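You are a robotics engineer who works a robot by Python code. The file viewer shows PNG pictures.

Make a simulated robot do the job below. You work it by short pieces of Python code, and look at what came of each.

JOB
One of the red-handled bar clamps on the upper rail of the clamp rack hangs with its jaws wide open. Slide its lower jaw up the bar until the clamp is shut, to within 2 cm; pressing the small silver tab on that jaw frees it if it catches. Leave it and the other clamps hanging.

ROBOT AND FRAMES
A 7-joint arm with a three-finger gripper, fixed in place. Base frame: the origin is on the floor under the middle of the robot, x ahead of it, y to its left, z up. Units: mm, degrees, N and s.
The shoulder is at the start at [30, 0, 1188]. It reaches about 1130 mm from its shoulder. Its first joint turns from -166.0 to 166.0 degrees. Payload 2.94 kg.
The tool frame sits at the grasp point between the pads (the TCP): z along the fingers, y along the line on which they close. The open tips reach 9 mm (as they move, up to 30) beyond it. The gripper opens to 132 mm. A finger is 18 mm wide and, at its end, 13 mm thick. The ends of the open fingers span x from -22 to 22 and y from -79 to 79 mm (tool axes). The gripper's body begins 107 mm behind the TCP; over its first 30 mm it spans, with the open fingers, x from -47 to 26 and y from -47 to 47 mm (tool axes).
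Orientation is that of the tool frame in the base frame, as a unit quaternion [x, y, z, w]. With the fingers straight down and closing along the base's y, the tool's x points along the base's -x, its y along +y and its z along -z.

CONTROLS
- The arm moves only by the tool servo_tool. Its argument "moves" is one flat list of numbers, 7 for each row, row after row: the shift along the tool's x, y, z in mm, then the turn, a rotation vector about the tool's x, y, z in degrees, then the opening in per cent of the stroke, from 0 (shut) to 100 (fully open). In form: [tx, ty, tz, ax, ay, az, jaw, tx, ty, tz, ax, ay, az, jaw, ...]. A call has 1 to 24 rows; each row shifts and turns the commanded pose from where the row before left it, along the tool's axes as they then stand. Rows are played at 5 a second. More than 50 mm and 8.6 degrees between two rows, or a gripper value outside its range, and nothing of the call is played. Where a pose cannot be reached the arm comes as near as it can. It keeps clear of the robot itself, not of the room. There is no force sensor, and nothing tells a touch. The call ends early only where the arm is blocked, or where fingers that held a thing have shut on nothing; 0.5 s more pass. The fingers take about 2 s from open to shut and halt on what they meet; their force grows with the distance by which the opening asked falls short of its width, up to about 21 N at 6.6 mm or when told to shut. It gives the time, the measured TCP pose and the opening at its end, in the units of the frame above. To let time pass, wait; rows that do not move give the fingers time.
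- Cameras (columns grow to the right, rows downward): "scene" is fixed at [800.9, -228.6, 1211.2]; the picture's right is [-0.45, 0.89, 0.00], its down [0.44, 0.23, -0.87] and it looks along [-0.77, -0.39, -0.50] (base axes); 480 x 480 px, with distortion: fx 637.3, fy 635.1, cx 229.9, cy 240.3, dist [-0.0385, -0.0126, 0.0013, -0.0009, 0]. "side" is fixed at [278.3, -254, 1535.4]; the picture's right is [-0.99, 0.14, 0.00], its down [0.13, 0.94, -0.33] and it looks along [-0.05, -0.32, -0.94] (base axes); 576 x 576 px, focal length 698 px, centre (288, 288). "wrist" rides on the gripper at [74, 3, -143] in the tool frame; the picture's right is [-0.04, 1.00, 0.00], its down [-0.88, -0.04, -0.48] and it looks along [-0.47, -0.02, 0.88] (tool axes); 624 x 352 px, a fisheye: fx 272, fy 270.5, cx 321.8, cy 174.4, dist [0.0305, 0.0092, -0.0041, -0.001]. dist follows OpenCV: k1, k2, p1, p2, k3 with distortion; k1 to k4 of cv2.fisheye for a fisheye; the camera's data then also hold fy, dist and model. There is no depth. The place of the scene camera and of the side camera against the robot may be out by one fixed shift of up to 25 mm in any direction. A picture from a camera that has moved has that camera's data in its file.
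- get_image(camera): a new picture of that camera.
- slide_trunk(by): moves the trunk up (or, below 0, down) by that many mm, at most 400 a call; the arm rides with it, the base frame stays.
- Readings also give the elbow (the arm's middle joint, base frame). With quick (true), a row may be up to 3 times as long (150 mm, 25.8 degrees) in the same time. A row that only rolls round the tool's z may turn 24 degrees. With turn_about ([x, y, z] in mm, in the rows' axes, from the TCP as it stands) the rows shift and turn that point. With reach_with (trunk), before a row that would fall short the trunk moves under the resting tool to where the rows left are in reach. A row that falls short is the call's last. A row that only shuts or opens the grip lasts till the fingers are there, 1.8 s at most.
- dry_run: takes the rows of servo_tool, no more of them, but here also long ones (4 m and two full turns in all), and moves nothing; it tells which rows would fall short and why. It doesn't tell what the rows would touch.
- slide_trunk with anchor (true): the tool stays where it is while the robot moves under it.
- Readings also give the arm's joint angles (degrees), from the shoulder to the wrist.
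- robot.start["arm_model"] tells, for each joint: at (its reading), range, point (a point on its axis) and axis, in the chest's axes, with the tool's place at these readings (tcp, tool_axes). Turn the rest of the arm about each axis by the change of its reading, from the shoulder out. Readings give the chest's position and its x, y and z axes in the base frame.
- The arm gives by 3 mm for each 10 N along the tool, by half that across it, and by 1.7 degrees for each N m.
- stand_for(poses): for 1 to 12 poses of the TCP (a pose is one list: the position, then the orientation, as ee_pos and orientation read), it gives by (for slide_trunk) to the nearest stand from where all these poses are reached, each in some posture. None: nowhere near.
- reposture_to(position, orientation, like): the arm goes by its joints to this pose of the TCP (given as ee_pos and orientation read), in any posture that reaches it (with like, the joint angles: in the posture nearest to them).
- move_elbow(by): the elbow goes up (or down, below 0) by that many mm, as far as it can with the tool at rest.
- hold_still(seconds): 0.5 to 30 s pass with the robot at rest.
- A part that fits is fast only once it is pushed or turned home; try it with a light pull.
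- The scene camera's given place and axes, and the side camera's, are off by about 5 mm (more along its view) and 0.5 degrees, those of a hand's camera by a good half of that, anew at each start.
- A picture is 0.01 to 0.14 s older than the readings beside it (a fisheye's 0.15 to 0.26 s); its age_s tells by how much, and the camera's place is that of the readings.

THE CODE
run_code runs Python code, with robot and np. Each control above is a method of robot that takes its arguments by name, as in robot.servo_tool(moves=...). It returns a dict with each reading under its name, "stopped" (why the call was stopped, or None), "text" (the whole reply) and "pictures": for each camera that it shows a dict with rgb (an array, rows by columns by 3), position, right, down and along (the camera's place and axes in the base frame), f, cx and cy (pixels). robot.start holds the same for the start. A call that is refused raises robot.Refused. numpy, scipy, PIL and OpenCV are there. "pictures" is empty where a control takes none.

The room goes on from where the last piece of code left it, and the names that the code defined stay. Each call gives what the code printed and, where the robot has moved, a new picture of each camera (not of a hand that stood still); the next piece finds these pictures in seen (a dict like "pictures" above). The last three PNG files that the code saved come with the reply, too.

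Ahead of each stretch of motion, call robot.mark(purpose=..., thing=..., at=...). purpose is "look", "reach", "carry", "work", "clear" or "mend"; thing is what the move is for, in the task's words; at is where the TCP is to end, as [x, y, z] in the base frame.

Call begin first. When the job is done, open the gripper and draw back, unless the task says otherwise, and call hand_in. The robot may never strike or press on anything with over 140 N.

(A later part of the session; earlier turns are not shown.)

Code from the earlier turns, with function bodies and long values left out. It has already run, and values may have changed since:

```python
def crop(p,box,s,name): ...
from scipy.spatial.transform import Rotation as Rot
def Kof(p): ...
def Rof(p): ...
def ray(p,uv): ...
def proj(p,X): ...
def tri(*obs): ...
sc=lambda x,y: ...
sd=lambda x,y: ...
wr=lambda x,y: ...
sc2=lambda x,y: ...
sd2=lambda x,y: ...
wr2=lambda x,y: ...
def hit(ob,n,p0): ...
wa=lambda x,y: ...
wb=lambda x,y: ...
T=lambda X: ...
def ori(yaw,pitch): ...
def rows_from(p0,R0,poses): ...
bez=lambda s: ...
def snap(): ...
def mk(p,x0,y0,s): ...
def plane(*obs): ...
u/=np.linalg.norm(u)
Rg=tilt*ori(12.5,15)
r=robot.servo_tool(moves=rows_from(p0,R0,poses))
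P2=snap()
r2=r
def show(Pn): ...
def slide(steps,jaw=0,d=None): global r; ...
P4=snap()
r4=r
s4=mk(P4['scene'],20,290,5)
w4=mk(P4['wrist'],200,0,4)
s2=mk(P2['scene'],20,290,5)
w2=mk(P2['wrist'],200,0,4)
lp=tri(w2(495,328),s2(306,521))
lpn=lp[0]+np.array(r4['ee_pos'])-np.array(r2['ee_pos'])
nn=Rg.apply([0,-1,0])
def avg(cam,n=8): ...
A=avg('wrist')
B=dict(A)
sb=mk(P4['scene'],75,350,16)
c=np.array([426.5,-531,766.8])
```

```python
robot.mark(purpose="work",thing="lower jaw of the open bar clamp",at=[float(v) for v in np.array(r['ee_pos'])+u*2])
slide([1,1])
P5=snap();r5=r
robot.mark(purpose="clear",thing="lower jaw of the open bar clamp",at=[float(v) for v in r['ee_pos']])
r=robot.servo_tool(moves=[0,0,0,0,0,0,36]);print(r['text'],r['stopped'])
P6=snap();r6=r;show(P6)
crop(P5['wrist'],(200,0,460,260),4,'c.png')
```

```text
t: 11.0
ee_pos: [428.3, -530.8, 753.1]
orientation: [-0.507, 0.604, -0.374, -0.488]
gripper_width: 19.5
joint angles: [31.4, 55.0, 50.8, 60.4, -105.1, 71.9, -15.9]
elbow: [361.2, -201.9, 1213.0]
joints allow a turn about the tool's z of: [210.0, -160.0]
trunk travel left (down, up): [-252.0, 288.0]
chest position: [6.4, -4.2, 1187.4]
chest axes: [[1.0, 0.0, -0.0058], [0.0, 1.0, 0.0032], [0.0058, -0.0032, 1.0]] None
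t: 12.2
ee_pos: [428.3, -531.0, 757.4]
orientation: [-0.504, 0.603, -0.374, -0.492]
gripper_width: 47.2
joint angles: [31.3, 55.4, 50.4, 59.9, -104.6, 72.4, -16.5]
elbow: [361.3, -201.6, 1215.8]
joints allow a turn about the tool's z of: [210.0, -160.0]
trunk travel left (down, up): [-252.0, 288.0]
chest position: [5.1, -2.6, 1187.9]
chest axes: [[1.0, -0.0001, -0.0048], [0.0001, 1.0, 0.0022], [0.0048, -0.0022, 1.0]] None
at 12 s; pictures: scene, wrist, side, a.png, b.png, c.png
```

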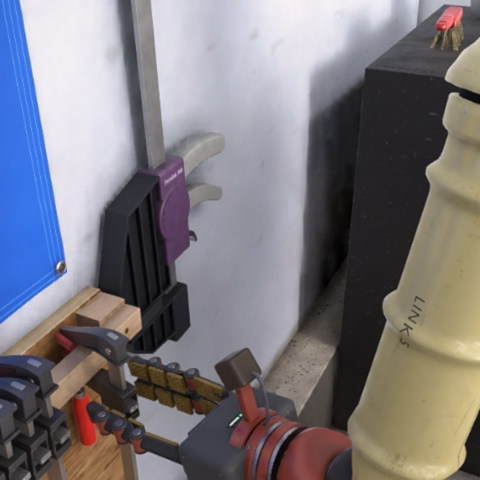

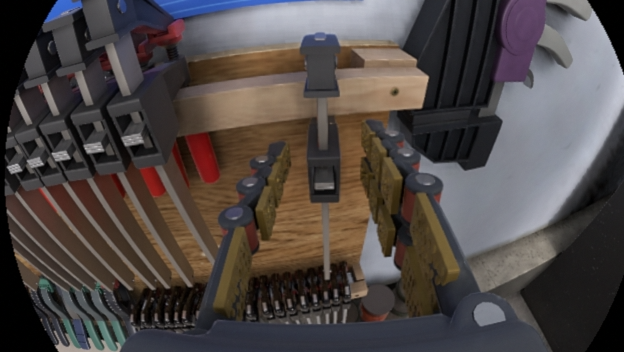

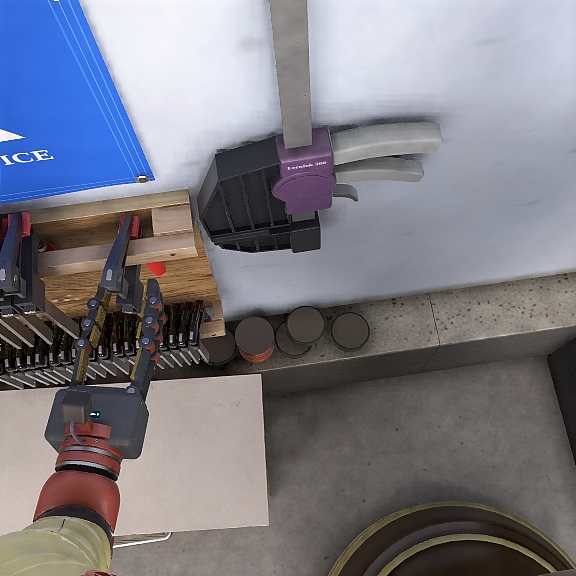

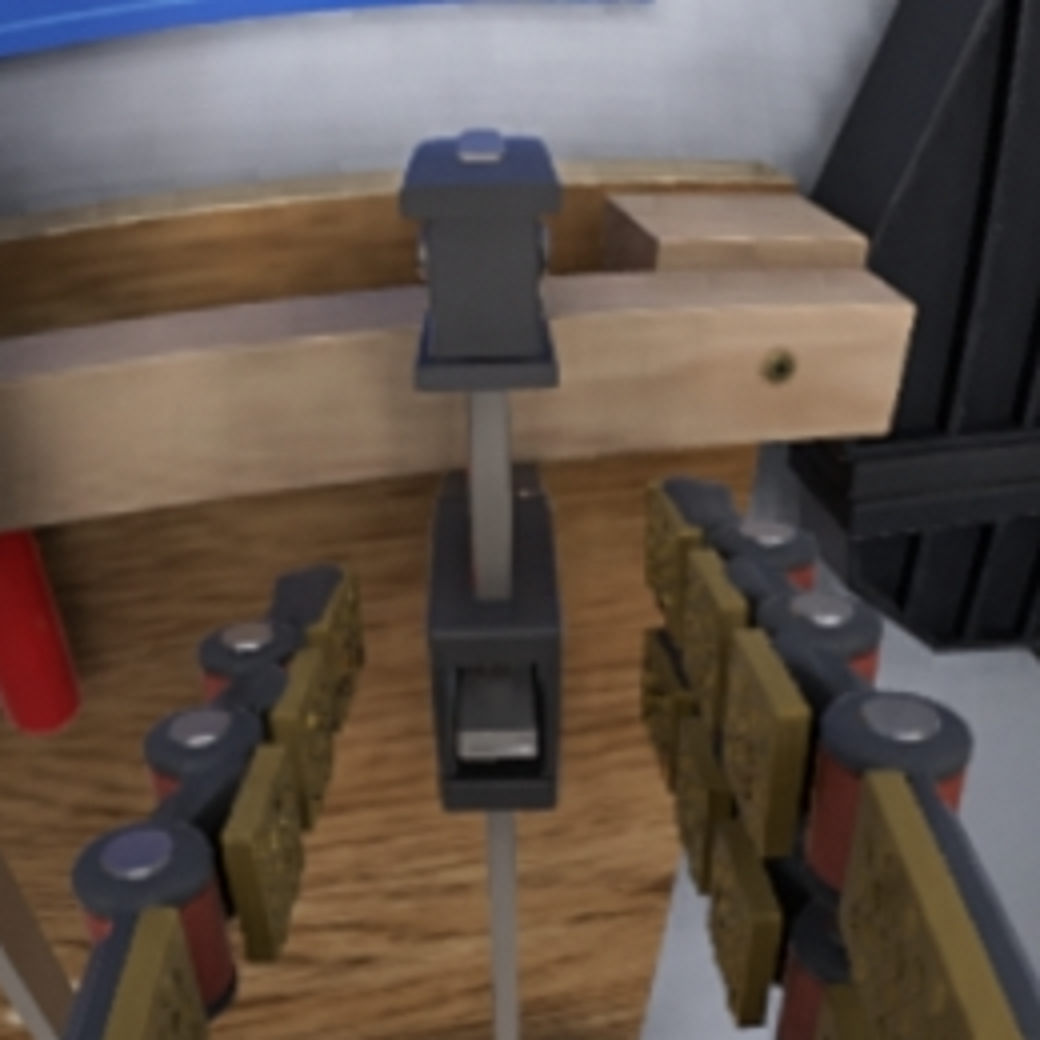

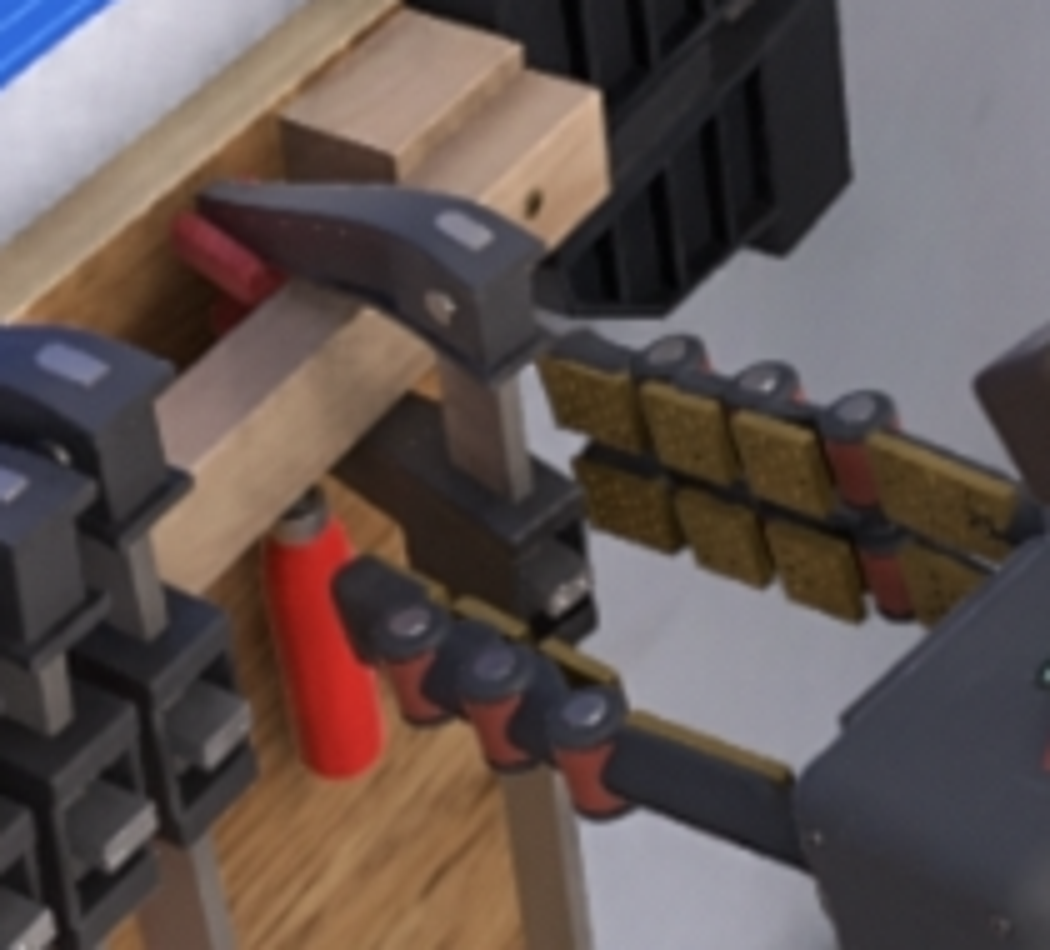

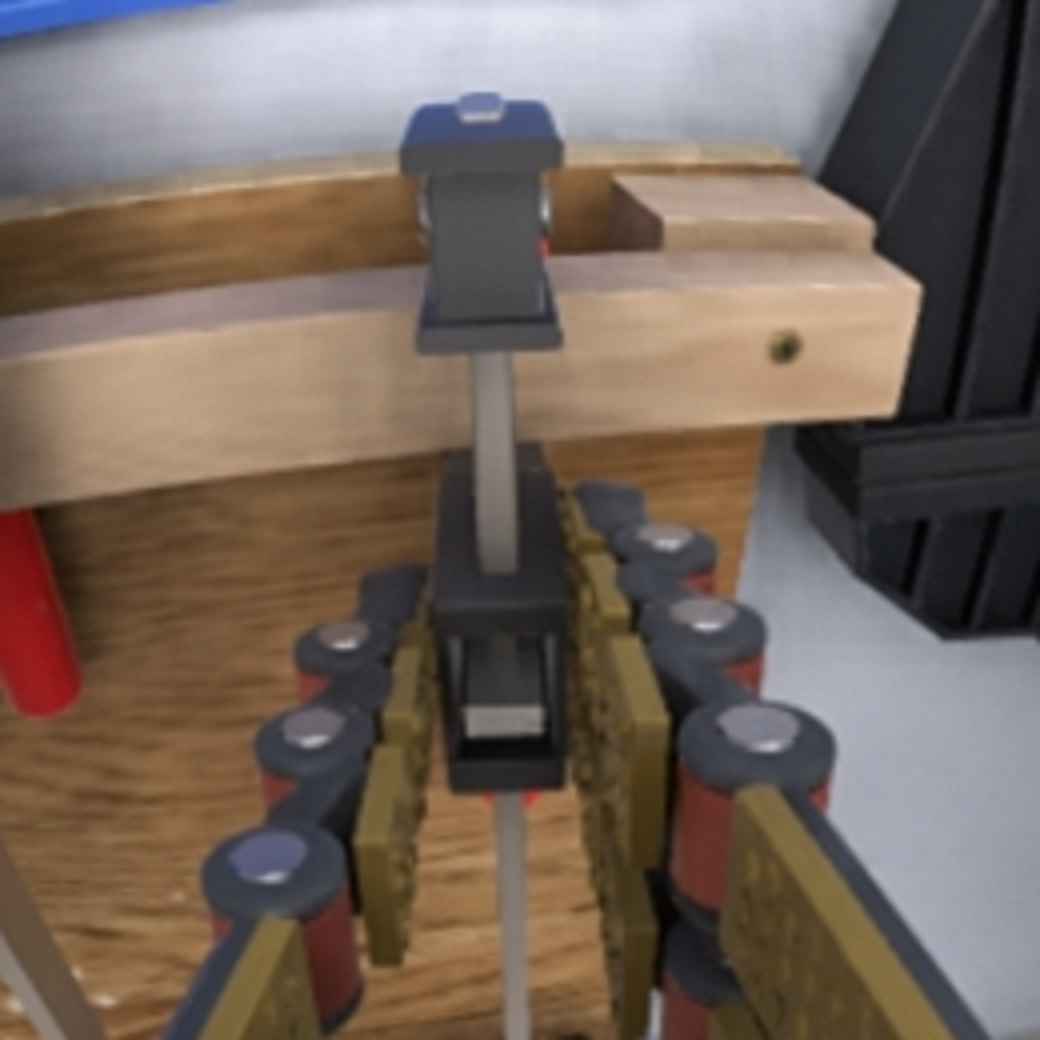

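```python
Rn=Rot.from_quat(r['orientation'])
robot.mark(purpose="clear",thing="the shut bar clamp",at=[float(v) for v in np.array(r['ee_pos'])+Rn.apply([0,0,-150])])
mv=[]
for s,j in zip([8,18,28,32,28,20,11,5],[38,42,52,64,76,88,97,100]): mv+=[0,0,-s,0,0,0,j]
r=robot.servo_tool(moves=mv);print(r['text'],r['stopped'])
P7=snap();show(P7)
```

```text
t: 14.3
ee_pos: [460.5, -387.3, 792.8]
orientation: [-0.504, 0.603, -0.375, -0.492]
gripper_width: 131.8
joint angles: [15.4, 47.9, 52.8, 67.8, -89.9, 76.0, -14.1]
elbow: [393.0, -98.8, 1256.5]
joints allow a turn about the tool's z of: [200.0, -160.0]
trunk travel left (down, up): [-252.0, 288.0]
chest position: [6.7, -1.0, 1186.8]
chest axes: [[1.0, 0.0, -0.0051], [0.0, 1.0, 0.0008], [0.0051, -0.0008, 1.0]] None
at 14 s; pictures: scene, wrist, side, a.png, b.png, c.png
```

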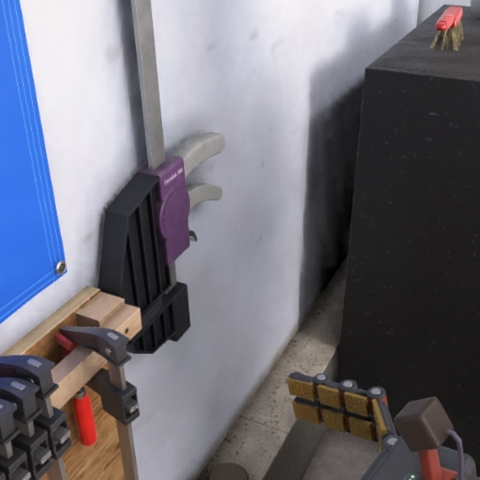

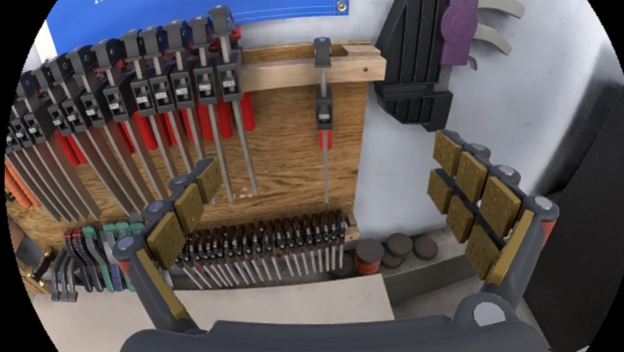

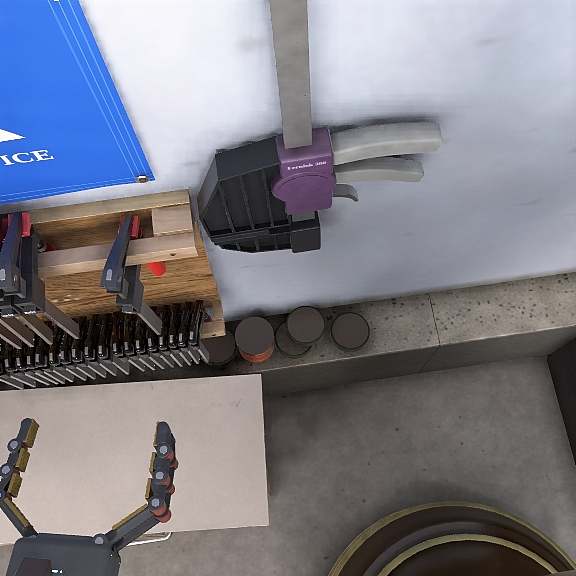

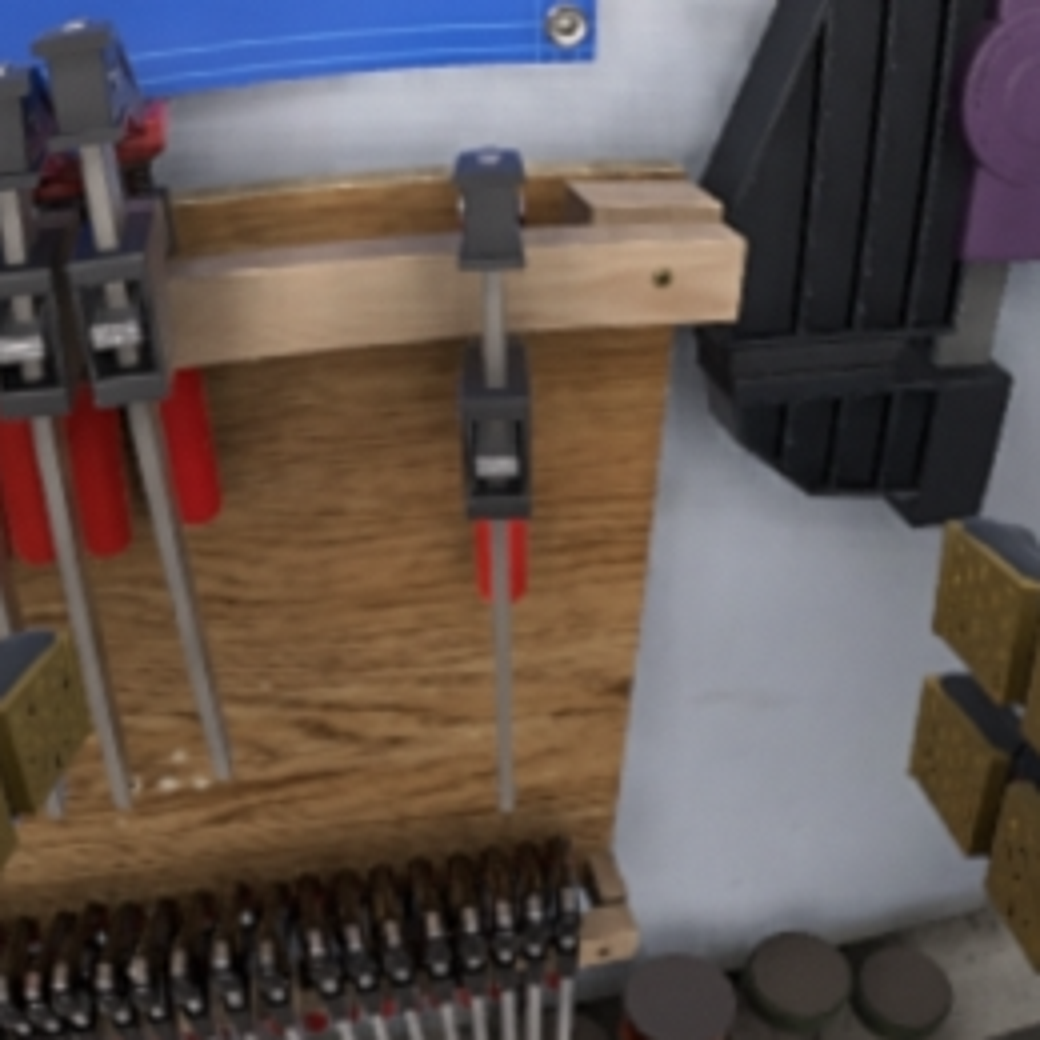

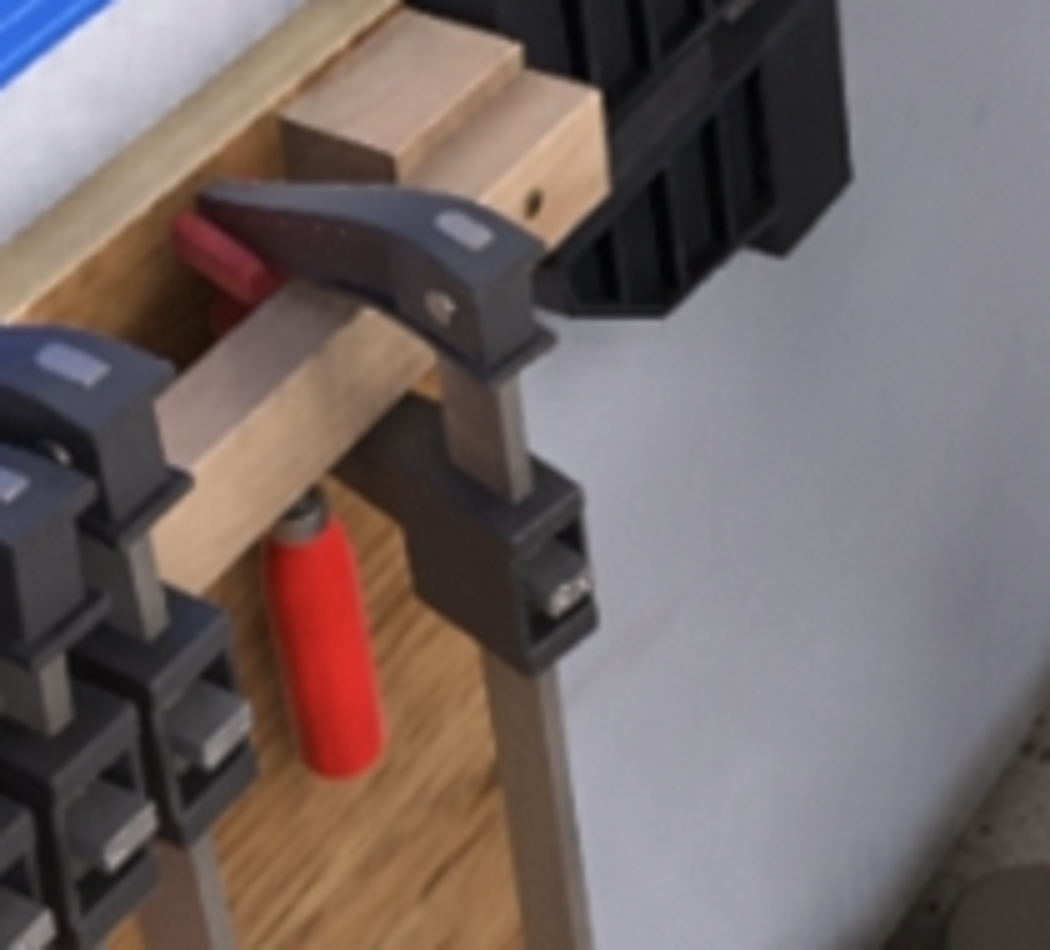

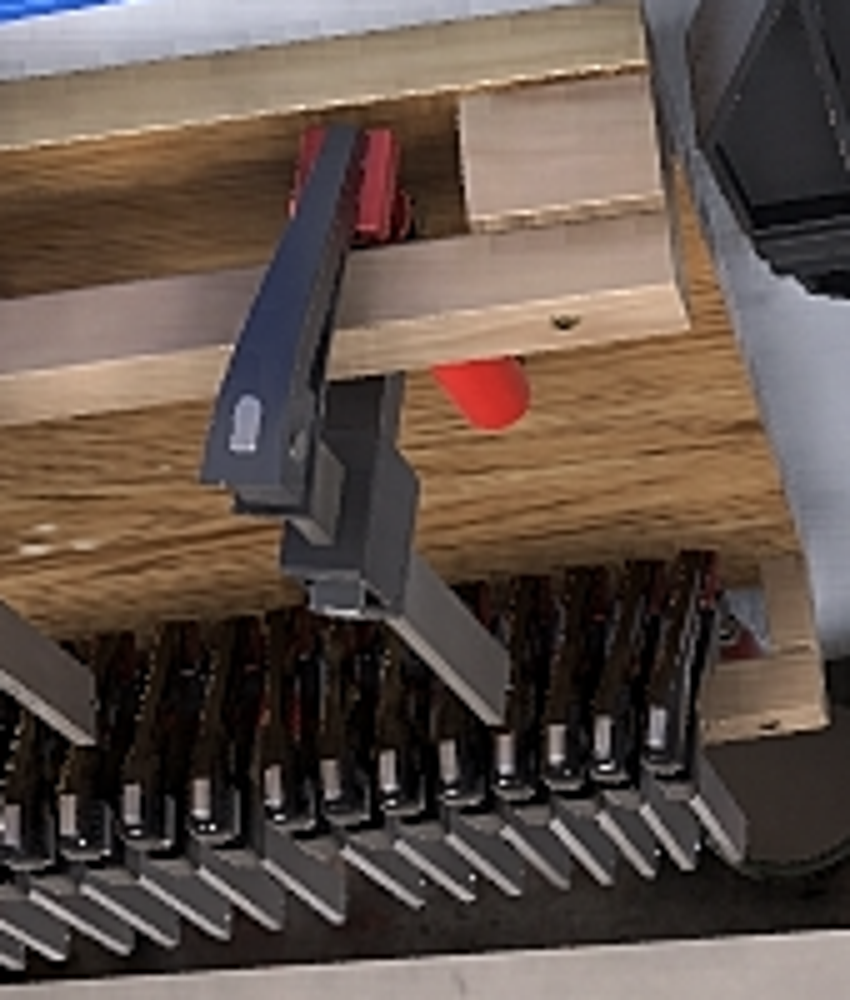

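Request:
hand_in()

```text
Handed in.
```

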